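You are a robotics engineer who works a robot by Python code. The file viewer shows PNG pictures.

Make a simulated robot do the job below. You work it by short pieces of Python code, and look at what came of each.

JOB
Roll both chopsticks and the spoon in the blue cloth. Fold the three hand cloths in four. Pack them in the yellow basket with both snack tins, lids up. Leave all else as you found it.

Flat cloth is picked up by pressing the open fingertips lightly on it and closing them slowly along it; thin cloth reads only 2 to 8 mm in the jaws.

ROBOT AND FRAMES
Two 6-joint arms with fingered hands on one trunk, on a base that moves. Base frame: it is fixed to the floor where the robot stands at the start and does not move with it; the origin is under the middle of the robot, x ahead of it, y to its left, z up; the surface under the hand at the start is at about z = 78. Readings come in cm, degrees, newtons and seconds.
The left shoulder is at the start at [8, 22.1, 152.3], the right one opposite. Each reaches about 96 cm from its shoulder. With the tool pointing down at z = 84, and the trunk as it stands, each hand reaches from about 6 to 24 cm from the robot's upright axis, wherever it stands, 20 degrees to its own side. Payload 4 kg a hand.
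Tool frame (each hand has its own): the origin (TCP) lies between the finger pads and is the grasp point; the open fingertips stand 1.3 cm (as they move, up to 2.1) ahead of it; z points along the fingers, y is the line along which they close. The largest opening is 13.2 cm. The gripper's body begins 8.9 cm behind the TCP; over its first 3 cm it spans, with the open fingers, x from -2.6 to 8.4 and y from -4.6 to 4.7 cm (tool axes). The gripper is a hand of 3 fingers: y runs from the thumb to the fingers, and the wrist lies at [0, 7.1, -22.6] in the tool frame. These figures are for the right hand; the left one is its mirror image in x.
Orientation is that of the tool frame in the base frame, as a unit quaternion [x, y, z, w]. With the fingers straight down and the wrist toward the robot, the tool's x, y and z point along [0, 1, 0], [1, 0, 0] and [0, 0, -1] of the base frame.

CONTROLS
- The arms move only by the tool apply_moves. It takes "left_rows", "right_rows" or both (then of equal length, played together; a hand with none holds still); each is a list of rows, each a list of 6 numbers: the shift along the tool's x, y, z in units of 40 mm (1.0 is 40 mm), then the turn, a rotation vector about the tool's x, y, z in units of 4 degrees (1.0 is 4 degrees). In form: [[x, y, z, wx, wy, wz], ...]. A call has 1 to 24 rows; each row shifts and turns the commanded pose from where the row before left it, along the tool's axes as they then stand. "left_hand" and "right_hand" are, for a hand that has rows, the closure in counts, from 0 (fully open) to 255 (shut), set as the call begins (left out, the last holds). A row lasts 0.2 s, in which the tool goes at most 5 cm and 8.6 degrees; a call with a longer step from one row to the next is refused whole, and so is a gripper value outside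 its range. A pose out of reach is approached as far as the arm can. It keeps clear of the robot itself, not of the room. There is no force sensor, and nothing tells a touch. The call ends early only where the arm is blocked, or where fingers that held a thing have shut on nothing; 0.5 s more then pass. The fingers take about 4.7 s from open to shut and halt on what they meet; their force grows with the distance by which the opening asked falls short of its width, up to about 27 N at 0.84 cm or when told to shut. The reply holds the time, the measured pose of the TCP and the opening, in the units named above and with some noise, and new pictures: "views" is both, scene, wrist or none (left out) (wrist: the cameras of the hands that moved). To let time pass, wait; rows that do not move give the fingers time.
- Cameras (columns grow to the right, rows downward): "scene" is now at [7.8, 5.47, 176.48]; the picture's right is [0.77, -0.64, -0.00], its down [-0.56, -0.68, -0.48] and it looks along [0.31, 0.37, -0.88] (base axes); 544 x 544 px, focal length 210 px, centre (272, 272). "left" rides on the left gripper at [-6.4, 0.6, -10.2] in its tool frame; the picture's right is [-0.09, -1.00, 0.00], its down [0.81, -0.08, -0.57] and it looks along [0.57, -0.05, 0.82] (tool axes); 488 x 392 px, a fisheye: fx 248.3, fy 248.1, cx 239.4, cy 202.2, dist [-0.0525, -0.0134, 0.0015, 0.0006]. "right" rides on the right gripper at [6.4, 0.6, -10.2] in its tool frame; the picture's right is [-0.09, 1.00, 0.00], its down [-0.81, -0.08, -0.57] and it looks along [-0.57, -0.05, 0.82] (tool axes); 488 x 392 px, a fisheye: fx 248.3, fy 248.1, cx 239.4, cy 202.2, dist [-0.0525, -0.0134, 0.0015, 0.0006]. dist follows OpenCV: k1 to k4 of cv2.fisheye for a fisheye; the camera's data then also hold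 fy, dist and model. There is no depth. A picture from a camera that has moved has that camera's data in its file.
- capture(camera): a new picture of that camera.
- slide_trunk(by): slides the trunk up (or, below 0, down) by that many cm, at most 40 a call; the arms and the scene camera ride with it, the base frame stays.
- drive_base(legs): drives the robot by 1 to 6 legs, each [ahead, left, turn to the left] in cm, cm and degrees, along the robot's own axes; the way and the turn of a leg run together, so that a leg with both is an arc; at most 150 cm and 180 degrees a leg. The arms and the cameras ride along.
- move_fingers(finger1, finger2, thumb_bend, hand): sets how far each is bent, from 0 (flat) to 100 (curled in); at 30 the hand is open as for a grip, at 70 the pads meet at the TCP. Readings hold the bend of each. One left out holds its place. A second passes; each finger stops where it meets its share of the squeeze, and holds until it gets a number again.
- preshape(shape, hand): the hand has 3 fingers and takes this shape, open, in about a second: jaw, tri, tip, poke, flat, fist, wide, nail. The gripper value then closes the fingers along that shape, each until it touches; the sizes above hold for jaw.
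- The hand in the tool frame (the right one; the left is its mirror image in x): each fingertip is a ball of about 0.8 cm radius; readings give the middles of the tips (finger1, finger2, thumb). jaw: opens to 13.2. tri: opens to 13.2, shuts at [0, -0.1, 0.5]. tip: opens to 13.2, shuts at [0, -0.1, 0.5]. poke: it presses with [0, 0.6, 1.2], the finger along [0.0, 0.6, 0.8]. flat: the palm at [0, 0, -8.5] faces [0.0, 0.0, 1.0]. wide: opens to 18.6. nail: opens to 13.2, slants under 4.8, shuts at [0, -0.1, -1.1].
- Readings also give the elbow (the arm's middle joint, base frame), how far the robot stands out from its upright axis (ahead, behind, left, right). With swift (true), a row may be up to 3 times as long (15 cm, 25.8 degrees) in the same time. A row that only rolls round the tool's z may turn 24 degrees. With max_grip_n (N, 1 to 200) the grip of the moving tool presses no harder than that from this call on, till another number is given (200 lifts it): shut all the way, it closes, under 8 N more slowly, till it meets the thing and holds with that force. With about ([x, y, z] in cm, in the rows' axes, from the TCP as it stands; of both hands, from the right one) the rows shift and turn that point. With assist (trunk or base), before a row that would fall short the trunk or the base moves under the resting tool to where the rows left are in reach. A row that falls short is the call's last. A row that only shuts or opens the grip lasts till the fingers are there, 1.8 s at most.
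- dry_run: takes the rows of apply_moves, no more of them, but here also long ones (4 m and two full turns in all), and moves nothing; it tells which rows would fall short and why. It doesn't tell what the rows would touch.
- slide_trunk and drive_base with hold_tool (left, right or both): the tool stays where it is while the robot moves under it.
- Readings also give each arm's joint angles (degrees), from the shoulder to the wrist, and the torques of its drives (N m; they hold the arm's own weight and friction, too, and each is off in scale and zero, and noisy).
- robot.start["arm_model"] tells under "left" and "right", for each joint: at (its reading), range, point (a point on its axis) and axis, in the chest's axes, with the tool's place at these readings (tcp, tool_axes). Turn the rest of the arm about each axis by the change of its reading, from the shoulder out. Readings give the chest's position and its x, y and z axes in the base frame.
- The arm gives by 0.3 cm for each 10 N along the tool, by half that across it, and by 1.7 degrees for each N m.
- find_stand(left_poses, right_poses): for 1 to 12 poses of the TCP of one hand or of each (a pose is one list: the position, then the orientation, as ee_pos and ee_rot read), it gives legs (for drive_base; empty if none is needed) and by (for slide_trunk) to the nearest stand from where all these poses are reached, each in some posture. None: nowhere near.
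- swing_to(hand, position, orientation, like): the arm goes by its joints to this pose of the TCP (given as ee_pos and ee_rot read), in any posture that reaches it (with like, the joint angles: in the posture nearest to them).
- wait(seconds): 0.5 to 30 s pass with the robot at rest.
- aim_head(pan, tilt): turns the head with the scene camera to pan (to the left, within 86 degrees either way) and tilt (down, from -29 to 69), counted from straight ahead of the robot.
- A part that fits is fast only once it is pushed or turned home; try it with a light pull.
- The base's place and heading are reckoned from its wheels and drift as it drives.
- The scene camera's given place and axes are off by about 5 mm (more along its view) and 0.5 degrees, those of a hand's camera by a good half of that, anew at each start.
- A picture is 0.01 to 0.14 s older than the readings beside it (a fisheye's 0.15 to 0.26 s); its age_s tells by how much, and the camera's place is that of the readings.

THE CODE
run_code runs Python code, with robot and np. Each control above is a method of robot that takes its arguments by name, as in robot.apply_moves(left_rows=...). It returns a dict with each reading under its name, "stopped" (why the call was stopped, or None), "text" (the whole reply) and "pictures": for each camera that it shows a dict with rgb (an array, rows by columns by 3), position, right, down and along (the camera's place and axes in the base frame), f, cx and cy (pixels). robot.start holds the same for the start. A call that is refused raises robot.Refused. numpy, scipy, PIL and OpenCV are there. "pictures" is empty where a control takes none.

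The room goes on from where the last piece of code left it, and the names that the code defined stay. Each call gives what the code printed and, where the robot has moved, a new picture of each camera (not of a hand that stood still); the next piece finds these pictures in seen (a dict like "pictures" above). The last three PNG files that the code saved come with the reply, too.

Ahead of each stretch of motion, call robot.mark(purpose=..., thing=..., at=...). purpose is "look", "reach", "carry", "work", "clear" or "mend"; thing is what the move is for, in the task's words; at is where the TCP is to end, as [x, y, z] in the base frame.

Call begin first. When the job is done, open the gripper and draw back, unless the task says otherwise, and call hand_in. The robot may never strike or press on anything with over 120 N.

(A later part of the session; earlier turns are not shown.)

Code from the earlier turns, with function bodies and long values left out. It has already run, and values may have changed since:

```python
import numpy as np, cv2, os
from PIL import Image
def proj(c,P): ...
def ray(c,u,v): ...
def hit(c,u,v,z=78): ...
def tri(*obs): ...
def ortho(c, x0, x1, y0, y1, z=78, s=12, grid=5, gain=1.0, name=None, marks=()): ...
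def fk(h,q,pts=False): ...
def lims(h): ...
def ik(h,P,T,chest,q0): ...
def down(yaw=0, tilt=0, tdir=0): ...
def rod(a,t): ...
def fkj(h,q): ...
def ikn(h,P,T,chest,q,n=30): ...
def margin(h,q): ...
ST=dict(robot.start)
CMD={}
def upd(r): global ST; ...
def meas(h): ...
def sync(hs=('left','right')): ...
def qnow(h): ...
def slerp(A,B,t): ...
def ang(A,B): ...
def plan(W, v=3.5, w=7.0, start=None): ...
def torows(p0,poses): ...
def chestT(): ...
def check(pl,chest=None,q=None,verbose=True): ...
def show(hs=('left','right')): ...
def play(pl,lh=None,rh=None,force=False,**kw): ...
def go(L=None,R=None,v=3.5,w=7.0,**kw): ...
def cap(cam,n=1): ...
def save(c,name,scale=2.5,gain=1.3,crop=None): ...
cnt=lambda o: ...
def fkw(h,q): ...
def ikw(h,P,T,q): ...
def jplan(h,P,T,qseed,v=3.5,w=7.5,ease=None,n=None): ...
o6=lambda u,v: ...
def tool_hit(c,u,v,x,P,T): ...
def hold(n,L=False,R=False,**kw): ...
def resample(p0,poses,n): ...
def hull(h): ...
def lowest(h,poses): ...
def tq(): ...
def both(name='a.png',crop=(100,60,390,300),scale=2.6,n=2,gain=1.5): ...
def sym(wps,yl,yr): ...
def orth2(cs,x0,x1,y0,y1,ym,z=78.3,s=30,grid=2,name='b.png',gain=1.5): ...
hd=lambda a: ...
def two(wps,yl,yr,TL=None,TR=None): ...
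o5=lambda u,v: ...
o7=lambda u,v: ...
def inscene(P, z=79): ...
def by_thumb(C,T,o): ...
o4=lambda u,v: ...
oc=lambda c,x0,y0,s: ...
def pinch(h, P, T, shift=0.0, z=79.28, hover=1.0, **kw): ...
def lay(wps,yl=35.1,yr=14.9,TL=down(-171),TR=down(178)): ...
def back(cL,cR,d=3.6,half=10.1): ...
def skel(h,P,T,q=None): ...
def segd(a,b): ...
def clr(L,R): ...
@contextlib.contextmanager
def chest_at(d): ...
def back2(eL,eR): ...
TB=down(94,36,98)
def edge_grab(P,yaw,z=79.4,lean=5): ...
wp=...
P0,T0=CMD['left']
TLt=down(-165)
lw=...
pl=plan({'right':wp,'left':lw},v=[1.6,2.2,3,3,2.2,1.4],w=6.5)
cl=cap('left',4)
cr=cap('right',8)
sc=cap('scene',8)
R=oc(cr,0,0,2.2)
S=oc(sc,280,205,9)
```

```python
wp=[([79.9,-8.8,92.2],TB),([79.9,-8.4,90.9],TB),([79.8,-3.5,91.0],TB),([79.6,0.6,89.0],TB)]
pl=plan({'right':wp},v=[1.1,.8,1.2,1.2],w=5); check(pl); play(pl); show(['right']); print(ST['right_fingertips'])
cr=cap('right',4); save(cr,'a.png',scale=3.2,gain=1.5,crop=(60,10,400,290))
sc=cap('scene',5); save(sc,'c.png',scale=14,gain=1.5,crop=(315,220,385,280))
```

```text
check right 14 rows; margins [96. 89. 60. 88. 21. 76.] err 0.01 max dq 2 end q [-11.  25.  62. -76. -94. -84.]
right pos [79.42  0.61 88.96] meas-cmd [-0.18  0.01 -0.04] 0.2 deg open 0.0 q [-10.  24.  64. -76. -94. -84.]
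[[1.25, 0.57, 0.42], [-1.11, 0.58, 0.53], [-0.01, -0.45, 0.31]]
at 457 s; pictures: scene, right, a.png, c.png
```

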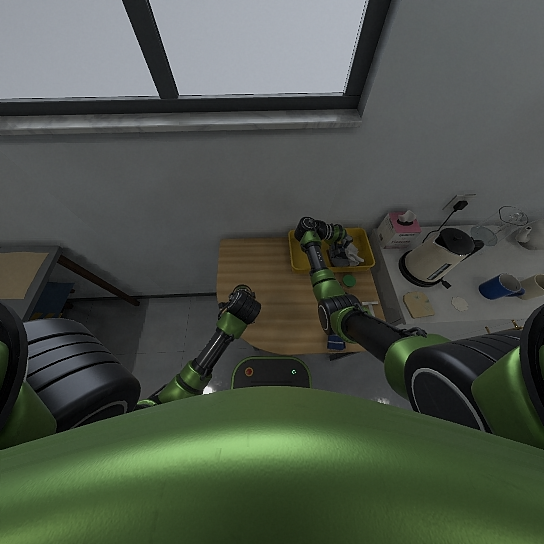

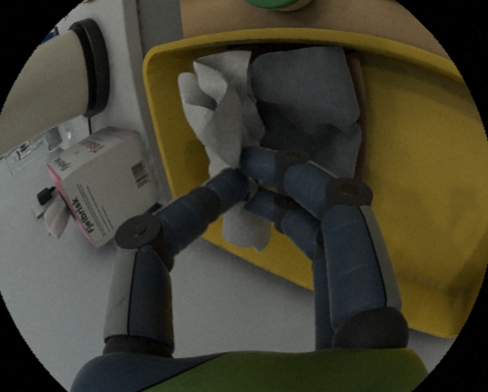

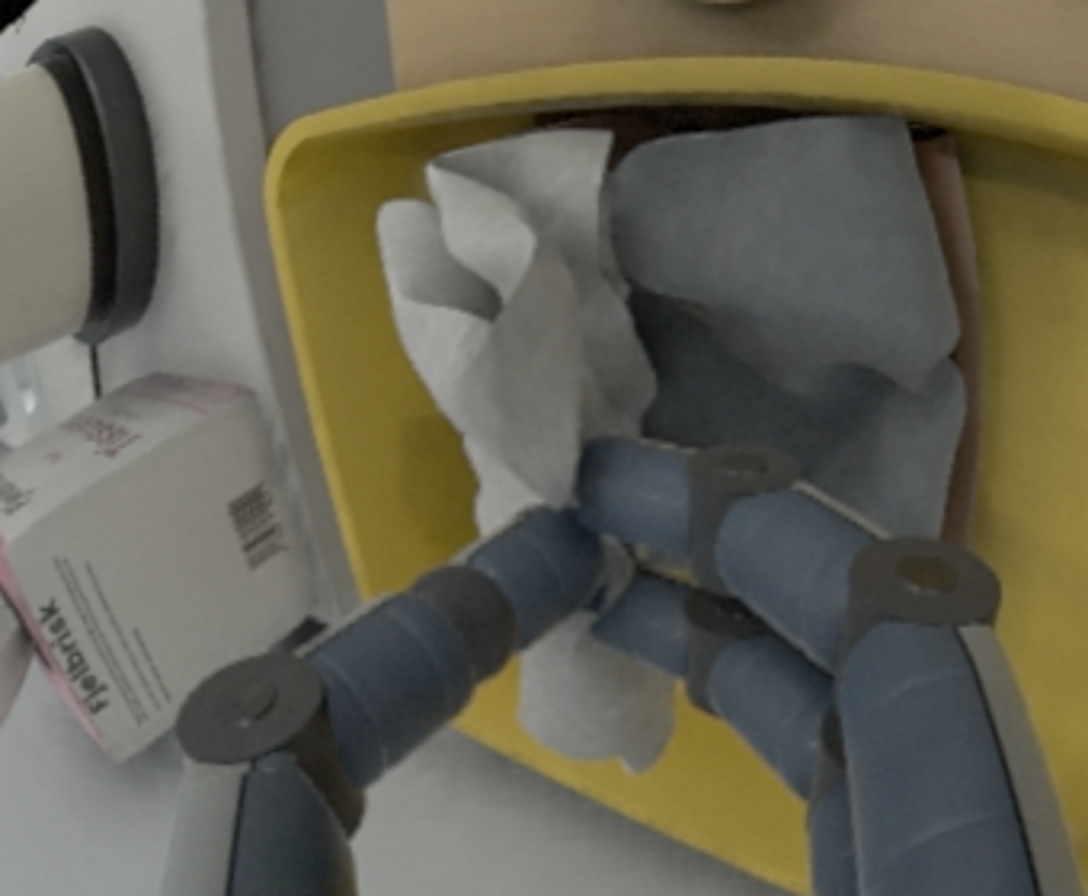

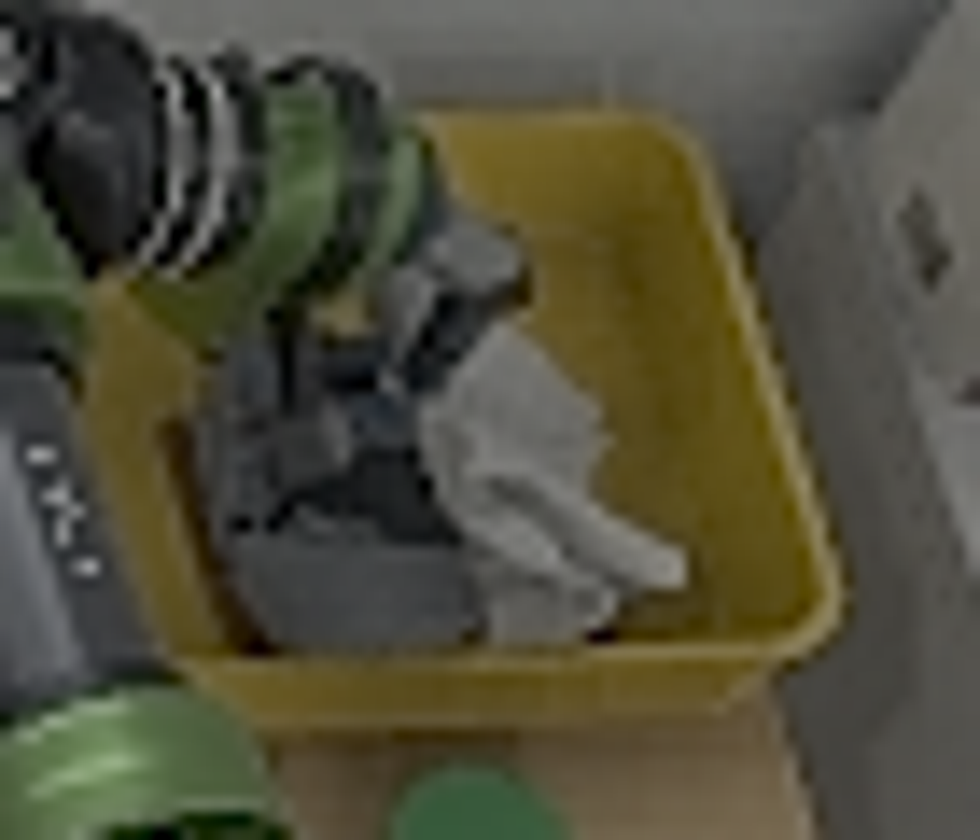

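```python
cr=cap('right',10); sc=cap('scene',10)
save(cr,'a.png',scale=6,gain=1.7,crop=(170,35,370,210)); save(sc,'c.png',scale=26,gain=1.6,crop=(328,235,370,270))
R=oc(cr,60,10,3.2); S=oc(sc,315,220,14)
for a,b in (((612,130),(490,645)),((430,165),(615,600)),((385,205),(685,580)),((625,160),(480,600)),((905,120),(275,650))):
    X,e=tri(R(*a),S(*b)); print(X.round(1),e)
ortho(cr,70,92,-14,10,z=81,s=36,grid=2,gain=1.7,name='b.png')
```

```text
[73.5 -2.5 83.3] [array([-3.2,  1.2]), array([-0.4,  0.3])]
[74.2 -6.1 84.8] [array([-2.9,  2.8]), array([-0.4,  0.5])]
[75.4 -9.  83.7] [array([-2.8,  3.4]), array([-0.4,  0.7])]
[74.  -1.5 84.9] [array([-8.2,  3. ]), array([-1. ,  0.6])]
[72.7  4.2 84.6] [array([9.1, 3.6]), array([1.1, 0.1])]
at 457 s; pictures: a.png, c.png, b.png
```

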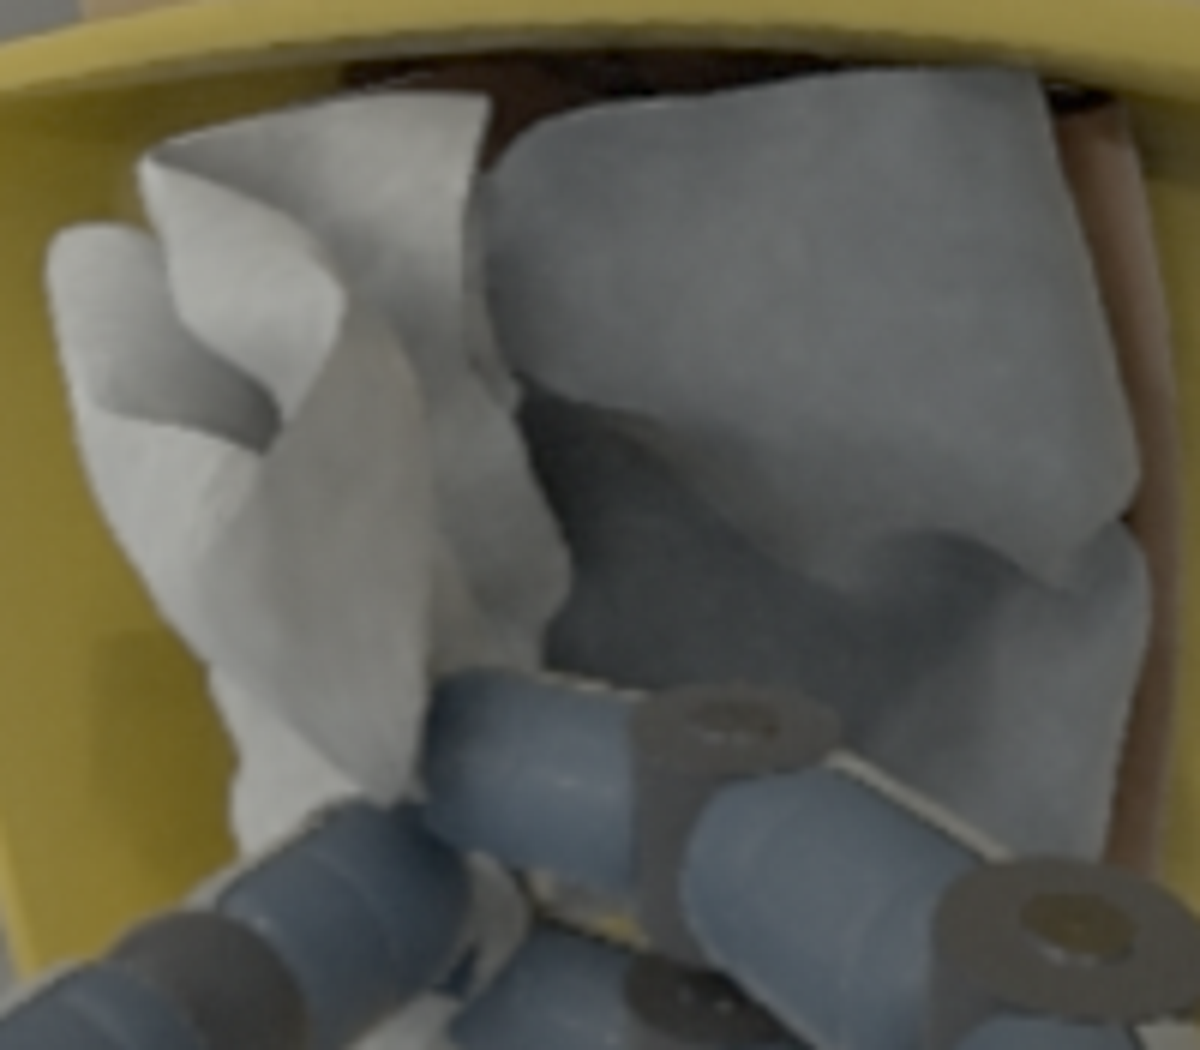

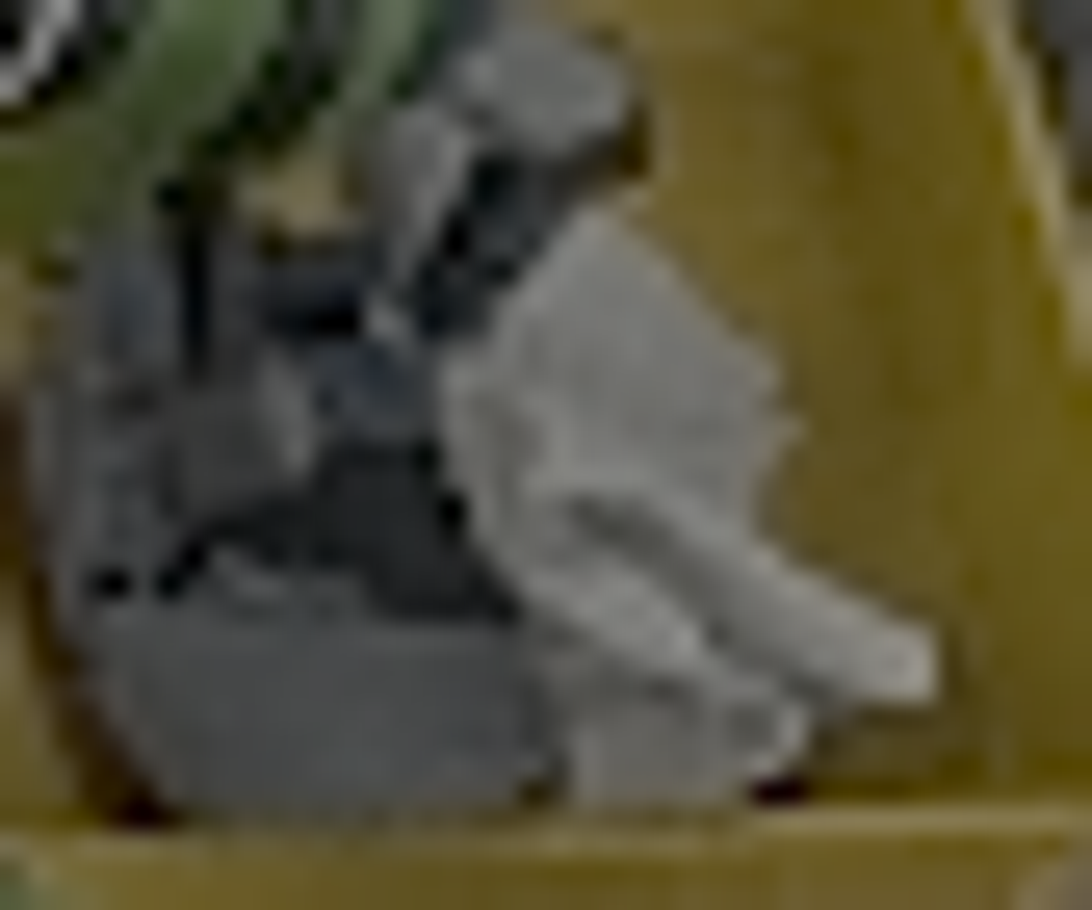

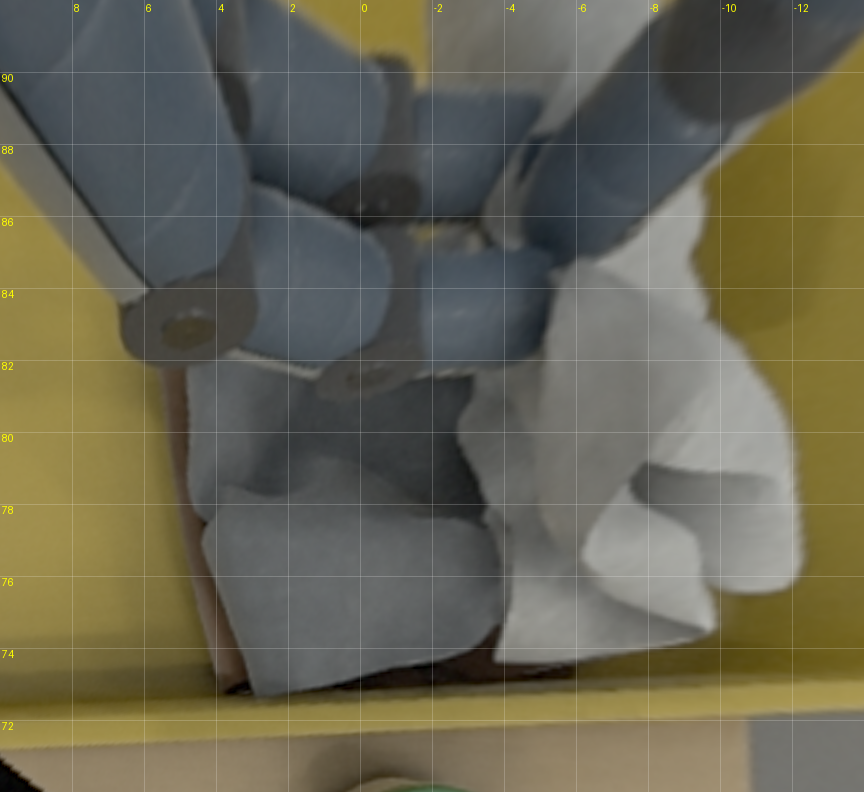

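```python
wp=[([79.5,2.6,90.2],TB),([79.4,5.0,89.8],TB)]
pl=plan({'right':wp},v=[1.0,1.0],w=5); check(pl); play(pl); show(['right']); print(ST['right_fingertips'])
cr=cap('right',8); sc=cap('scene',8)
save(cr,'a.png',scale=5,gain=1.7,crop=(140,25,380,260)); save(sc,'c.png',scale=22,gain=1.6,crop=(320,232,370,272))
```

```text
check right 6 rows; margins [92. 91. 60. 88. 16. 87.] err 0.01 max dq 2 end q [-15.  26.  62. -75. -99. -83.]
right pos [79.3   5.02 89.71] meas-cmd [-0.1   0.02 -0.09] 0.3 deg open 0.0 q [-15.  25.  64. -76. -99. -84.]
[[1.25, 0.57, 0.42], [-1.11, 0.58, 0.53], [-0.01, -0.45, 0.31]]
at 458 s; pictures: scene, right, a.png, c.png
```

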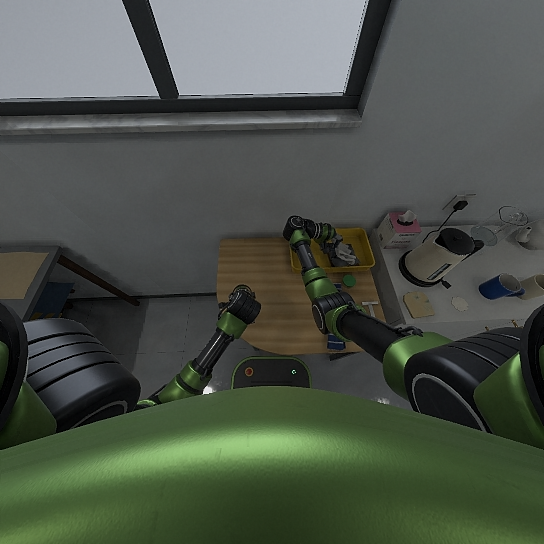

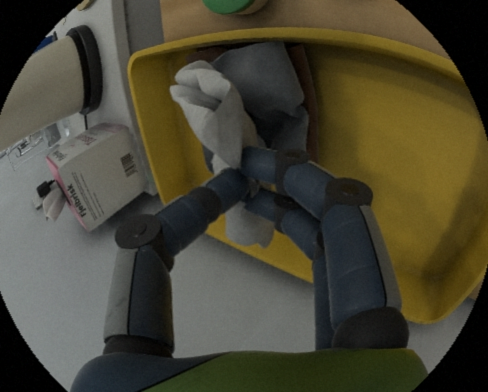

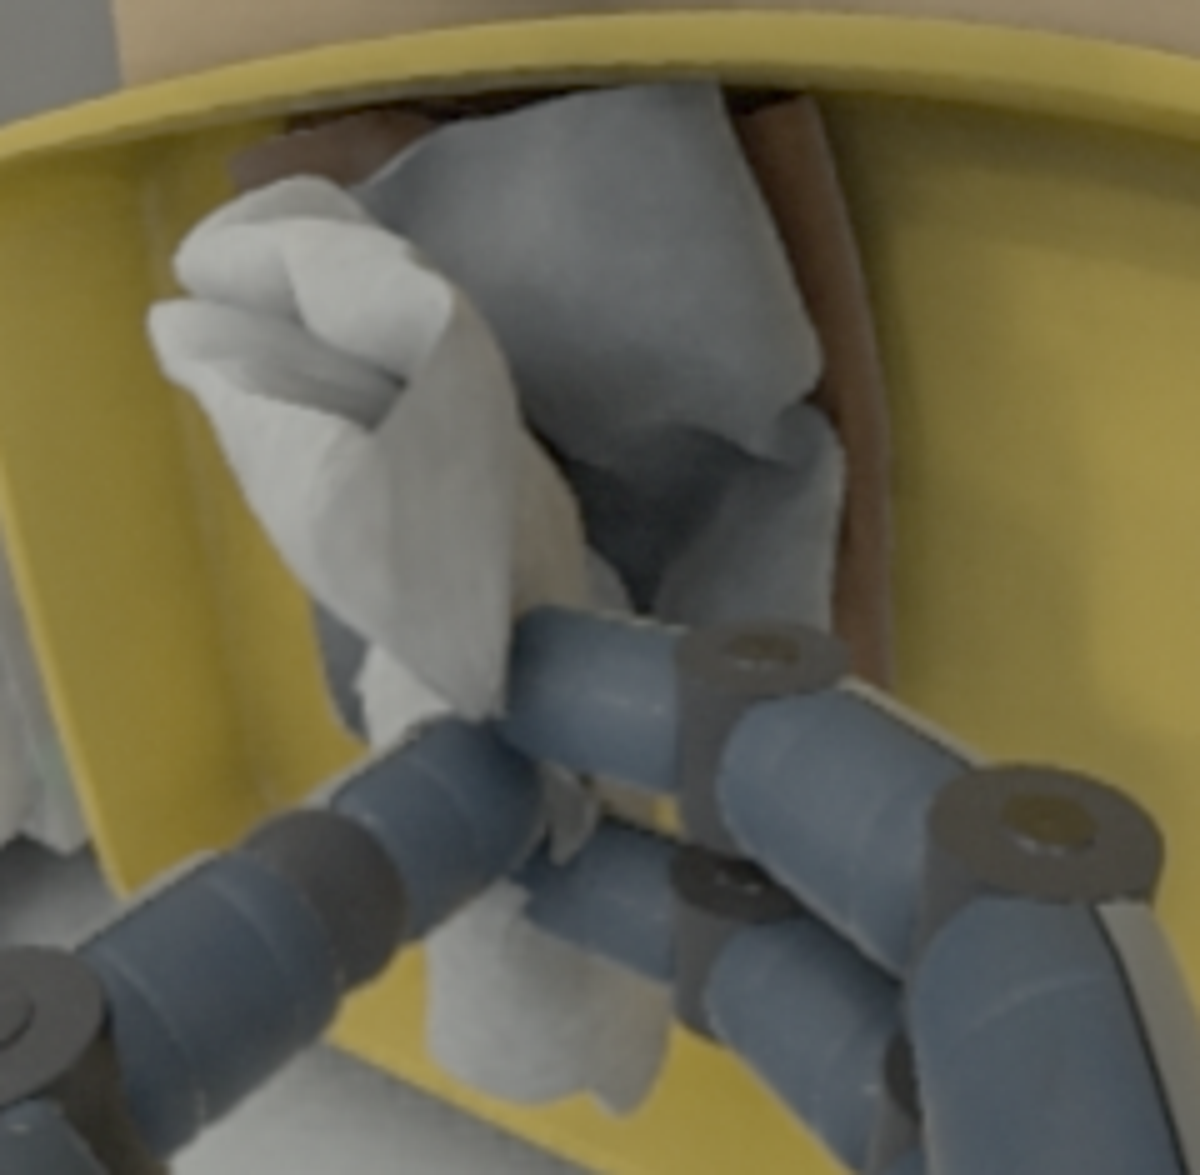

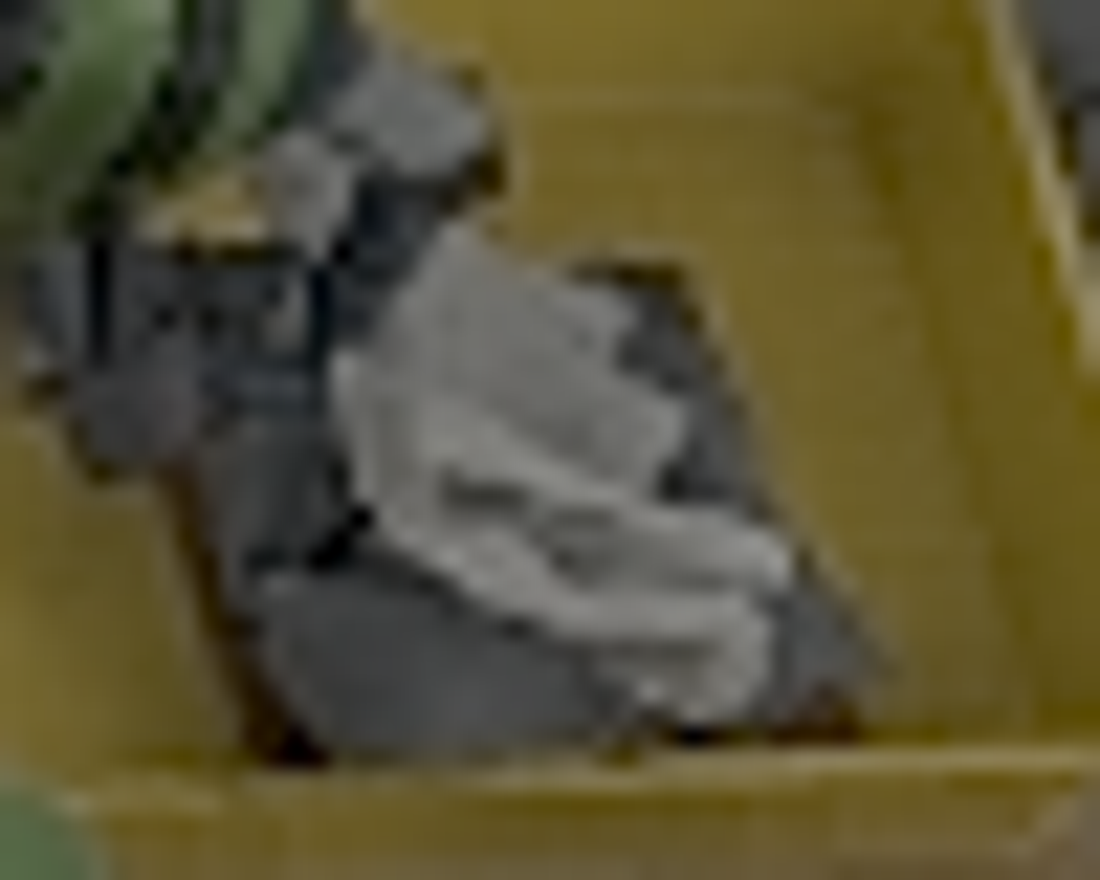

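```python
TB2=down(95,38,101)
wp=[([79.3,8.5,89.3],TB2)]
pl=plan({'right':wp},v=[1.0],w=5); check(pl); play(pl); show(['right']); print(ST['right_fingertips'])
cr=cap('right',8); sc=cap('scene',8)
save(cr,'a.png',scale=5,gain=1.7,crop=(120,25,360,260)); save(sc,'c.png',scale=22,gain=1.6,crop=(316,232,366,272))
```

```text
check right 4 rows; margins [88. 92. 56. 87. 14. 90.] err 0.01 max dq 3 end q [ -19.   27.   58.  -77. -101.  -79.]
right pos [79.16  8.52 89.26] meas-cmd [-0.14  0.02 -0.04] 0.1 deg open 0.0 q [ -19.   26.   60.  -77. -101.  -80.]
[[1.25, 0.57, 0.42], [-1.11, 0.58, 0.53], [-0.01, -0.45, 0.31]]
at 460 s; pictures: scene, right, a.png, c.png
```

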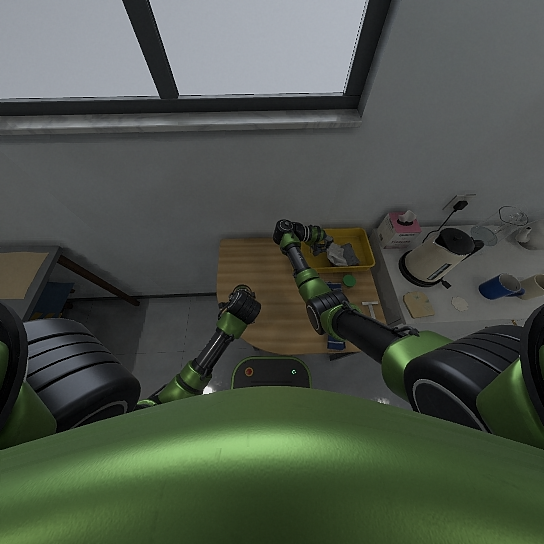

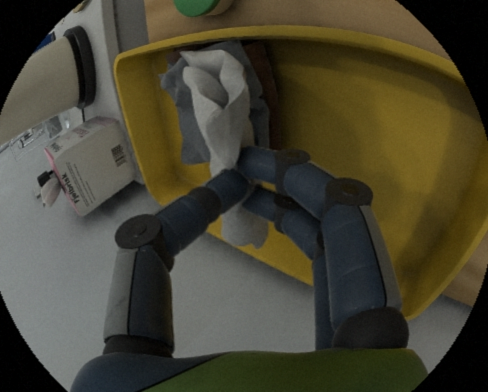

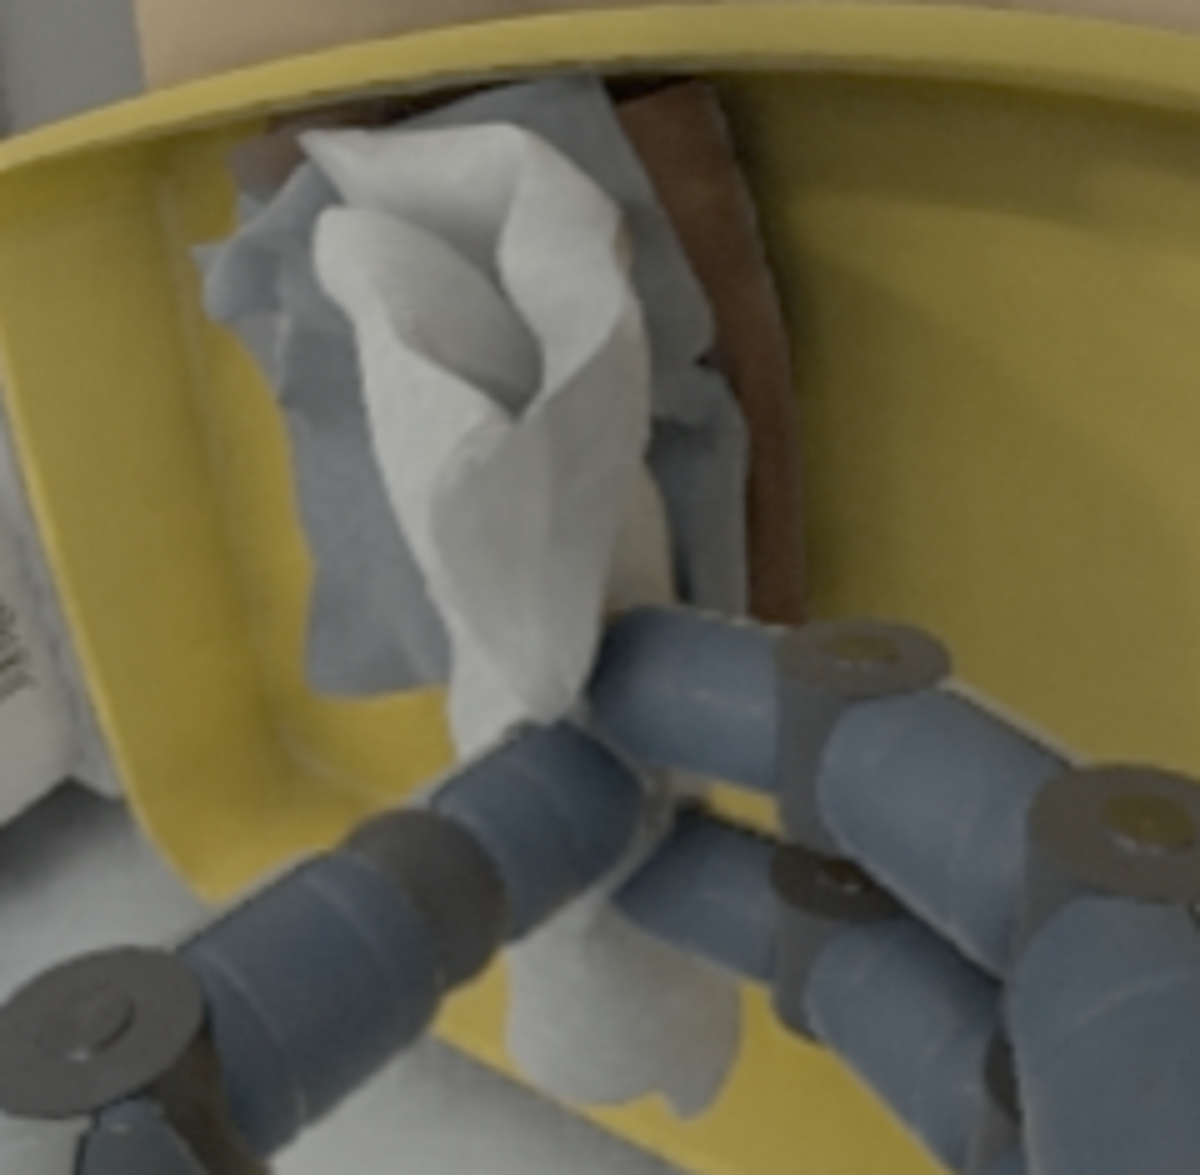

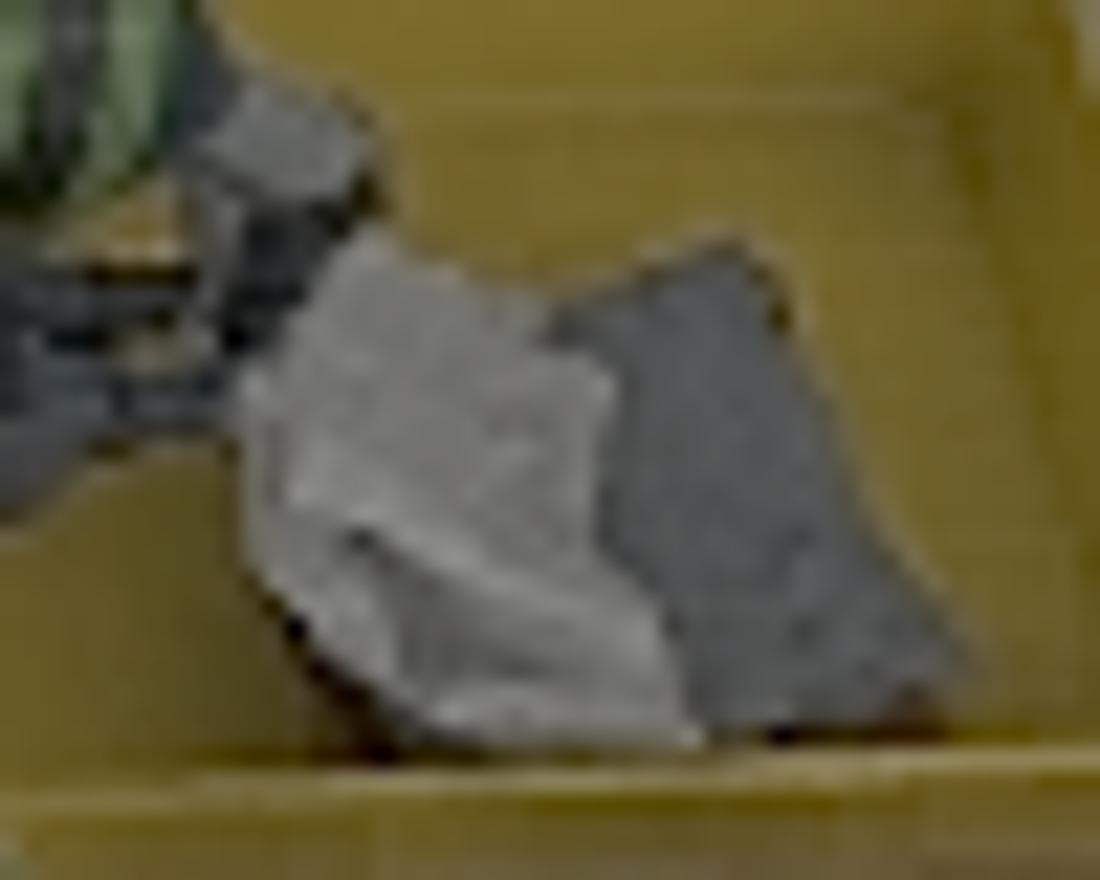

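```python
TB3=down(96,38,104)
wp=[([79.2,9.7,86.5],TB2),([79.0,10.3,83.8],TB3),([78.9,10.4,82.0],TB3)]
pl=plan({'right':wp},v=[1.2,1.1,.7],w=5); check(pl); play(pl); show(['right']); print(ST['right_fingertips'])
cr=cap('right',8); sc=cap('scene',8)
save(cr,'a.png',scale=4.5,gain=1.7,crop=(90,25,360,280)); save(sc,'c.png',scale=20,gain=1.6,crop=(312,232,366,272))
```

```text
check right 9 rows; margins [85. 92. 35. 88. 14. 95.] err 0.00 max dq 5 end q [-22.  32.  37. -74. -97. -62.]
right pos [78.83 10.42 81.97] meas-cmd [-0.07  0.02 -0.03] 0.1 deg open 0.0 q [-22.  31.  40. -74. -98. -63.]
[[1.25, 0.57, 0.42], [-1.11, 0.58, 0.53], [-0.01, -0.45, 0.31]]
at 462 s; pictures: scene, right, a.png, c.png
```

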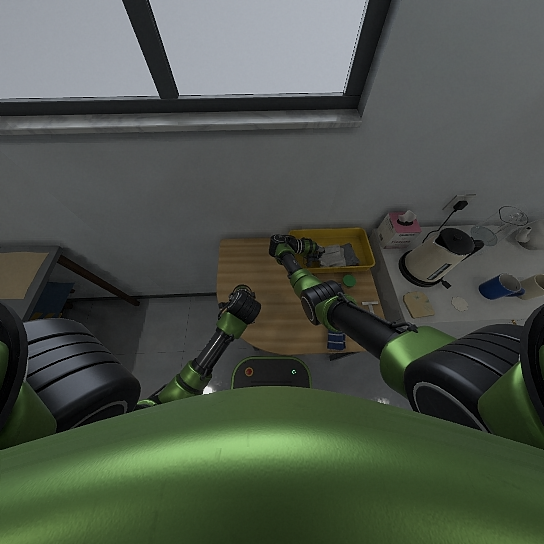

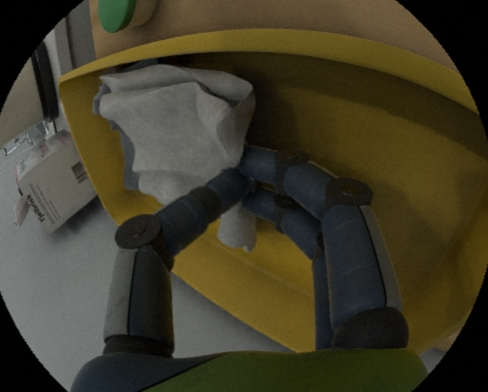

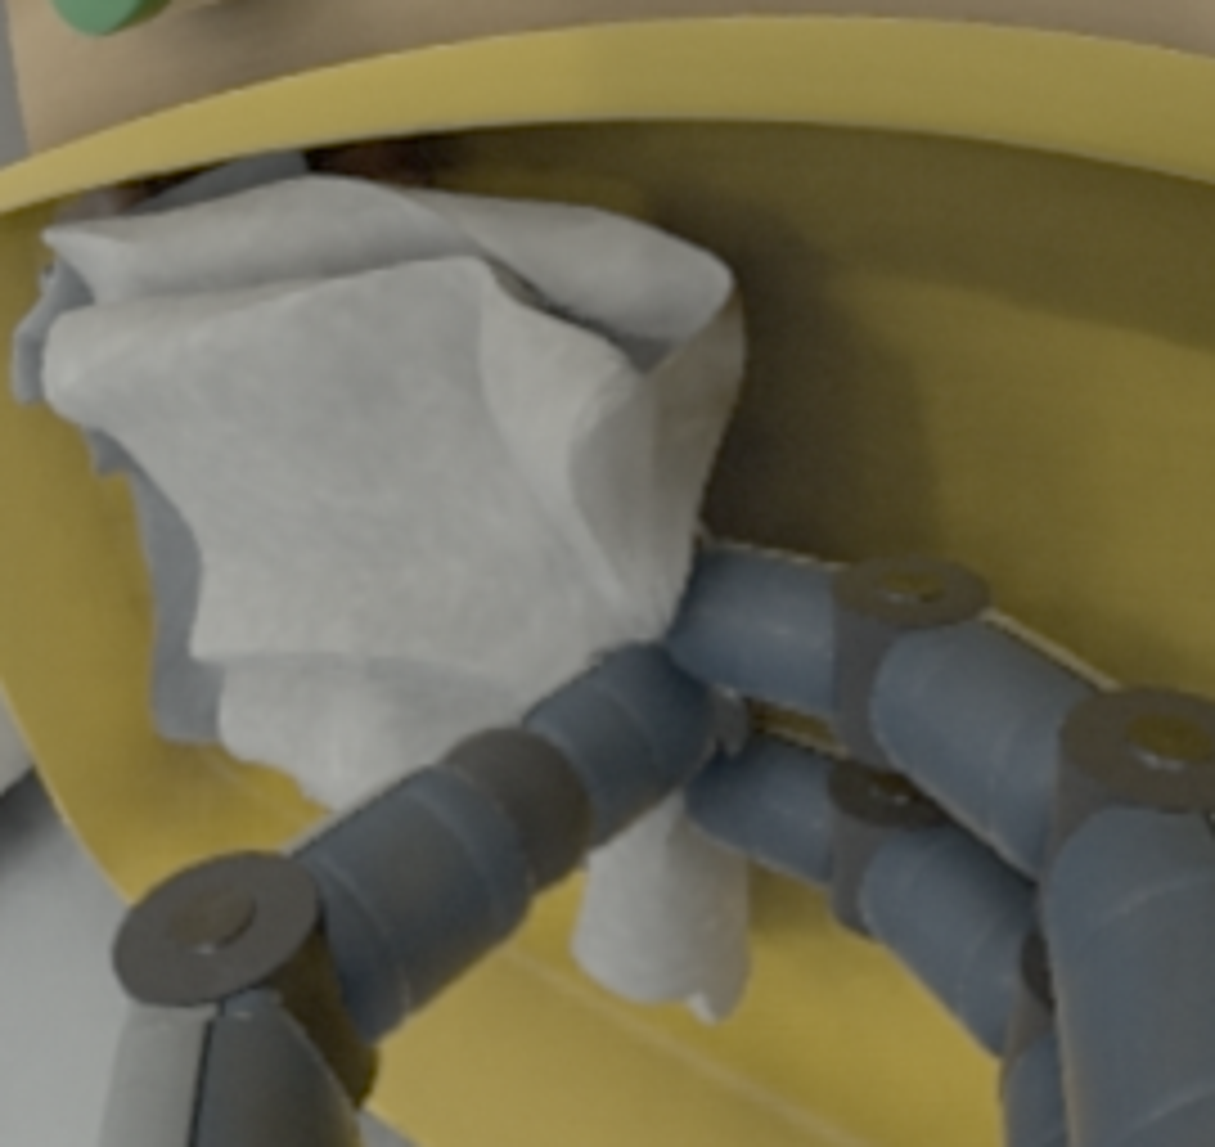

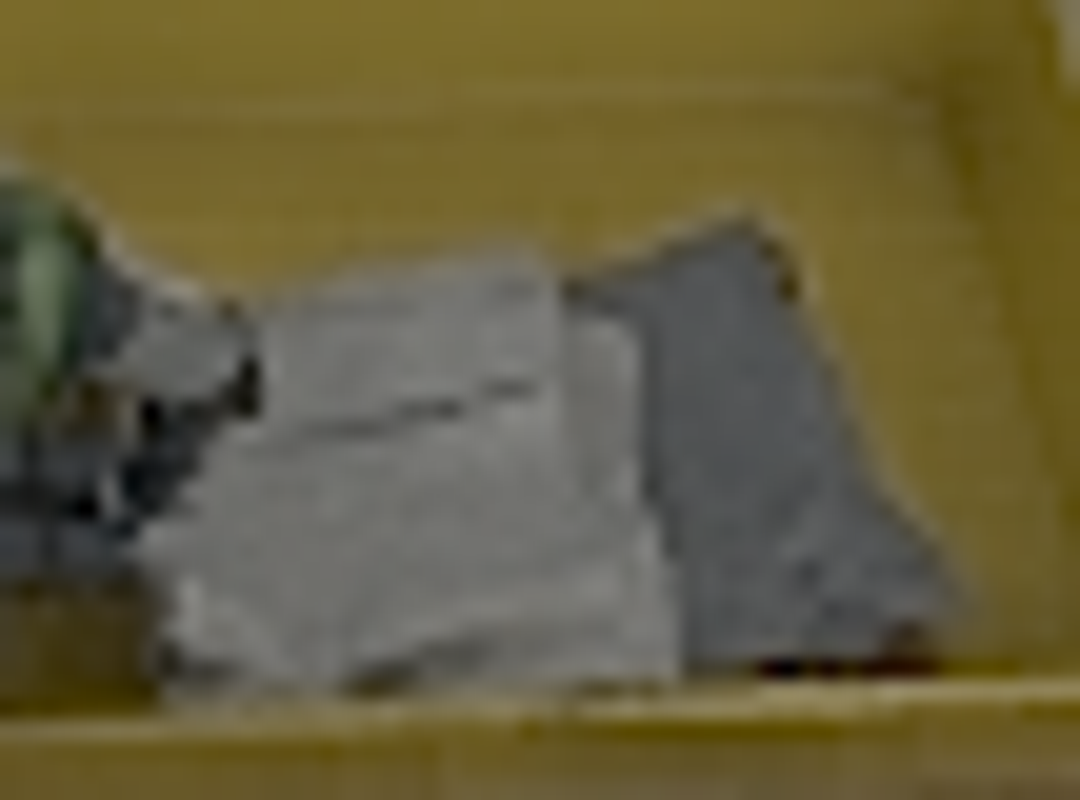

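```python
robot.mark(purpose='clear',thing='white hand cloth',at=[75,11,92])
P,T=CMD['right']
go(R=[(P+[0,.1,-.6],T)],v=.6)
P,T=CMD['right']
play({'right':[(P-T[:,1]*0.8*(j+1)/5,T) for j in range(5)]},rh=cnt(2.8))
P,T=CMD['right']
PL,TLt=CMD['left']
W={'right':[(P+[0,2.3,0.9],T),(P+[-.4,3.0,4.5],down(97,26,106)),([75,10,92],down(108,6,110))],
   'left':[([52.4,41.9,84],TLt),([52.35,41.85,82],TLt),([52.3,41.8,79.6],TLt)]}
pl=plan(W,v=[1.1,1.6,2.3],w=6.5); check(pl); play(pl); show(); print(ST['left_fingertips'])
cr=cap('right',6); save(cr,'a.png',scale=3,gain=1.6,crop=(40,20,440,320))
ortho(cr,68,95,-14,25,z=80.5,s=28,grid=2,gain=1.6,name='b.png')
cl=cap('left',3); save(cl,'c.png',scale=2,gain=1.4)
```

```text
check right 10 rows; margins [84. 82. 34. 90. 16. 63.] err 0.01 max dq 11 end q [ -11.   16.   93.  -46.  -98. -109.]
 check left 10 rows; margins [ 72.  45.  25. 132.  40.  43.] err 0.01 max dq 2 end q [ -35.  -21.  113.  -32.  -68. -124.]
left pos [52.24 41.76 79.66] meas-cmd [-0.06 -0.04  0.06] 0.4 deg open 7.56 q [ -36.  -21.  113.  -33.  -68. -123.]
right pos [74.93  9.97 91.95] meas-cmd [-0.07 -0.03 -0.05] 0.4 deg open 2.83 q [ -11.   16.   94.  -46.  -98. -109.]
[[-1.25, 4.58, 0.55], [1.15, 4.64, 0.51], [-0.03, -4.7, 0.45]]
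at 467 s; pictures: scene, right, left, a.png, b.png, c.png
```

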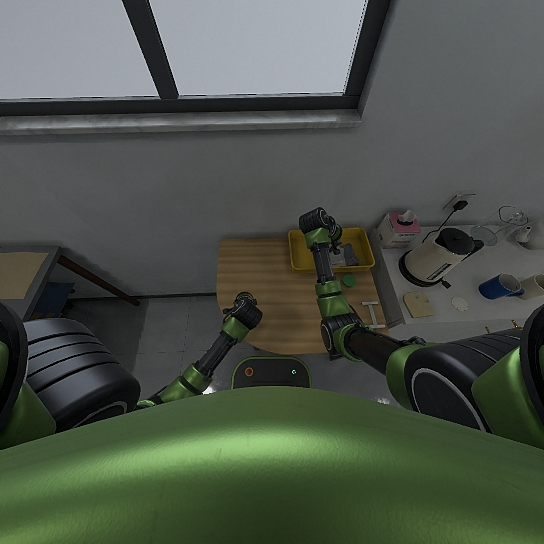

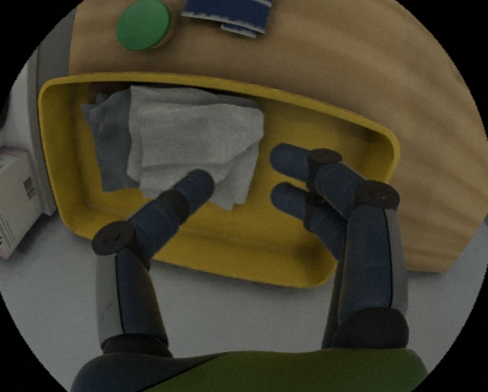

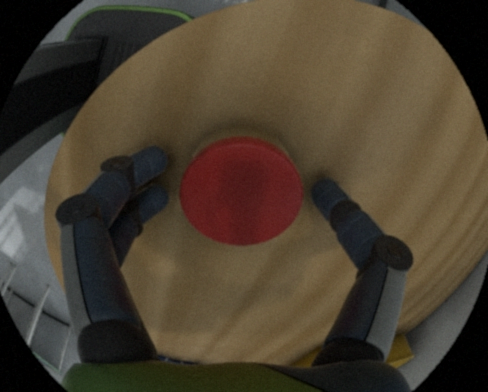

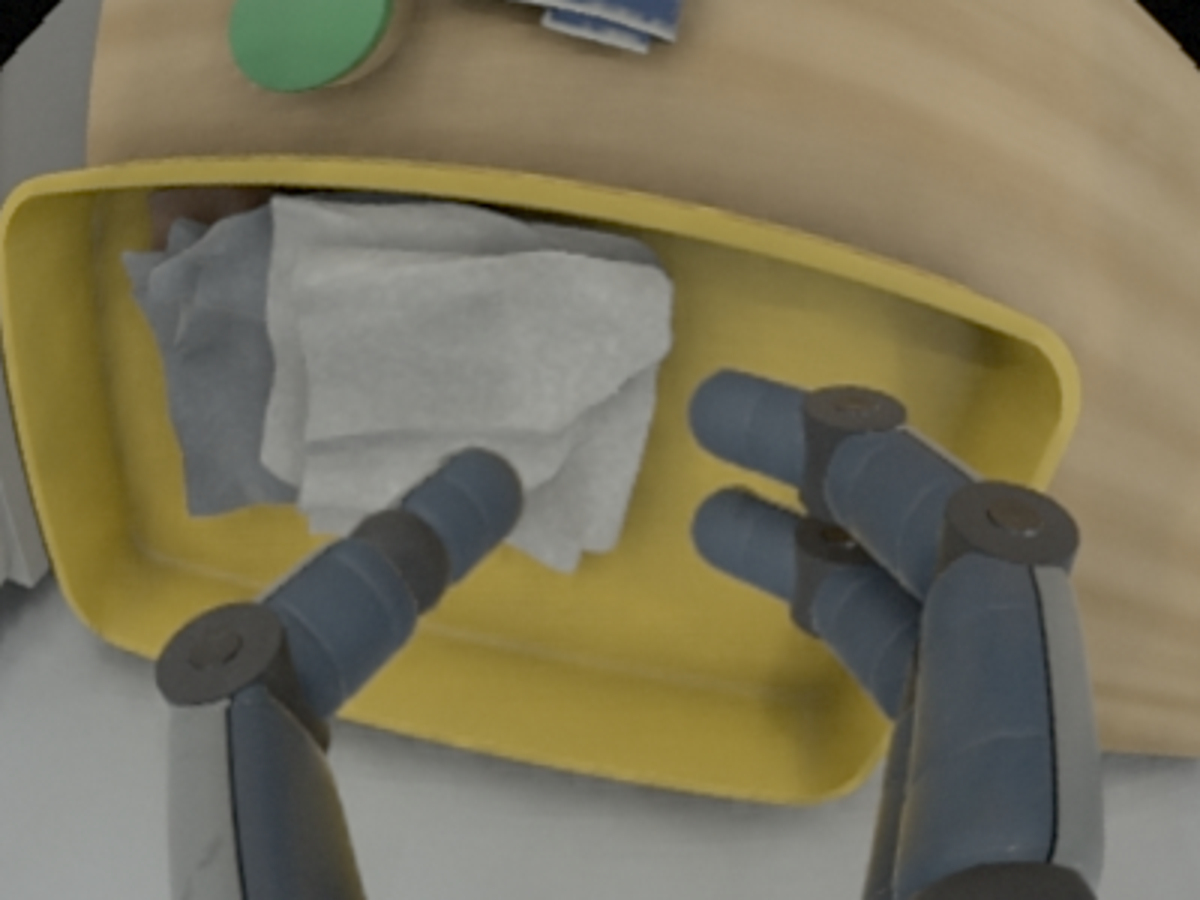

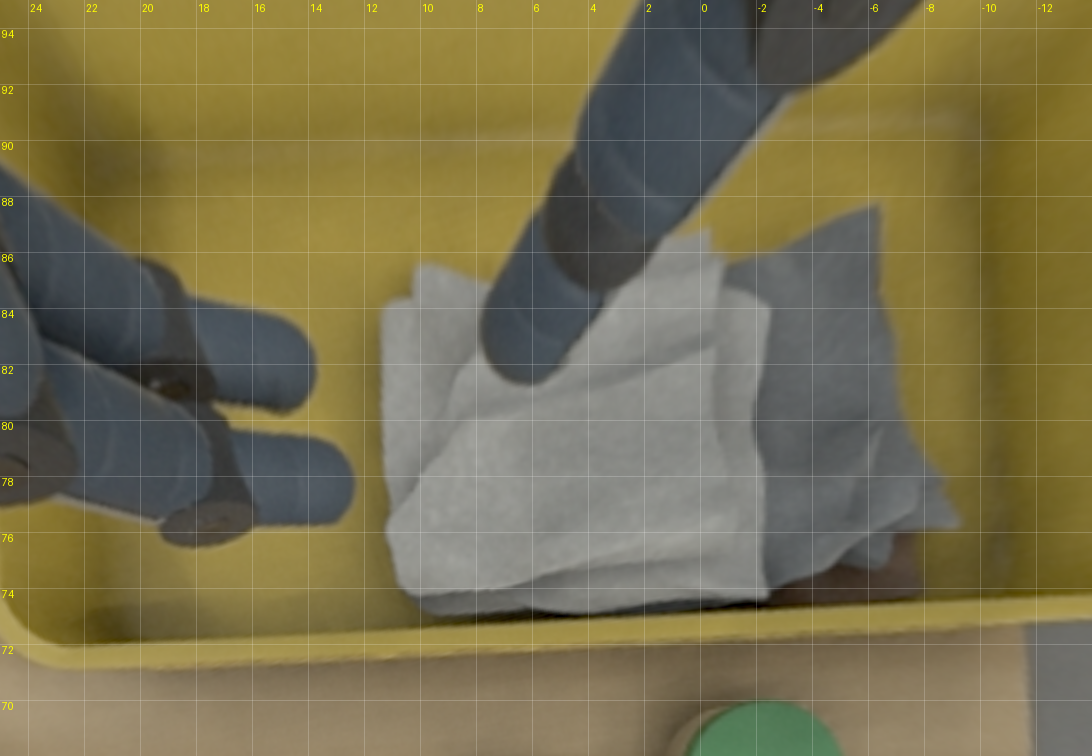

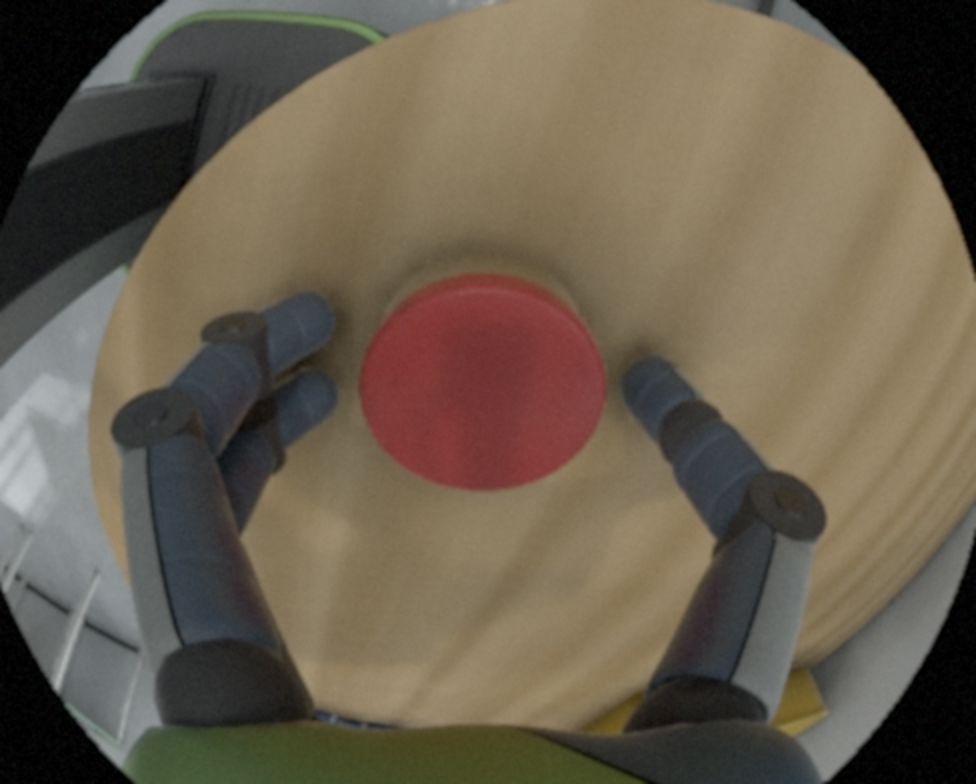

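```python
A=np.array(ortho(cr,68,96,6,28,z=78.4,s=30,grid=2,gain=1.3)); B=np.array(ortho(cr,68,96,6,28,z=83.7,s=30,grid=2,gain=1.3))
Image.fromarray(np.hstack([A,B])).save('a.png')
sc=cap('scene',6)
A=np.array(ortho(sc,68,96,-16,28,z=78.4,s=15,grid=2,gain=1.3)); B=np.array(ortho(sc,68,96,-16,28,z=83.7,s=15,grid=2,gain=1.3))
Image.fromarray(np.hstack([A,B])).save('b.png')
ortho(cr,68,96,-16,28,z=83.7,s=25,grid=2,gain=1.3,name='c.png'); print(cr['position'])
```

```text
[ 68.35   9.48 101.99]
at 467 s; pictures: a.png, b.png, c.png
```

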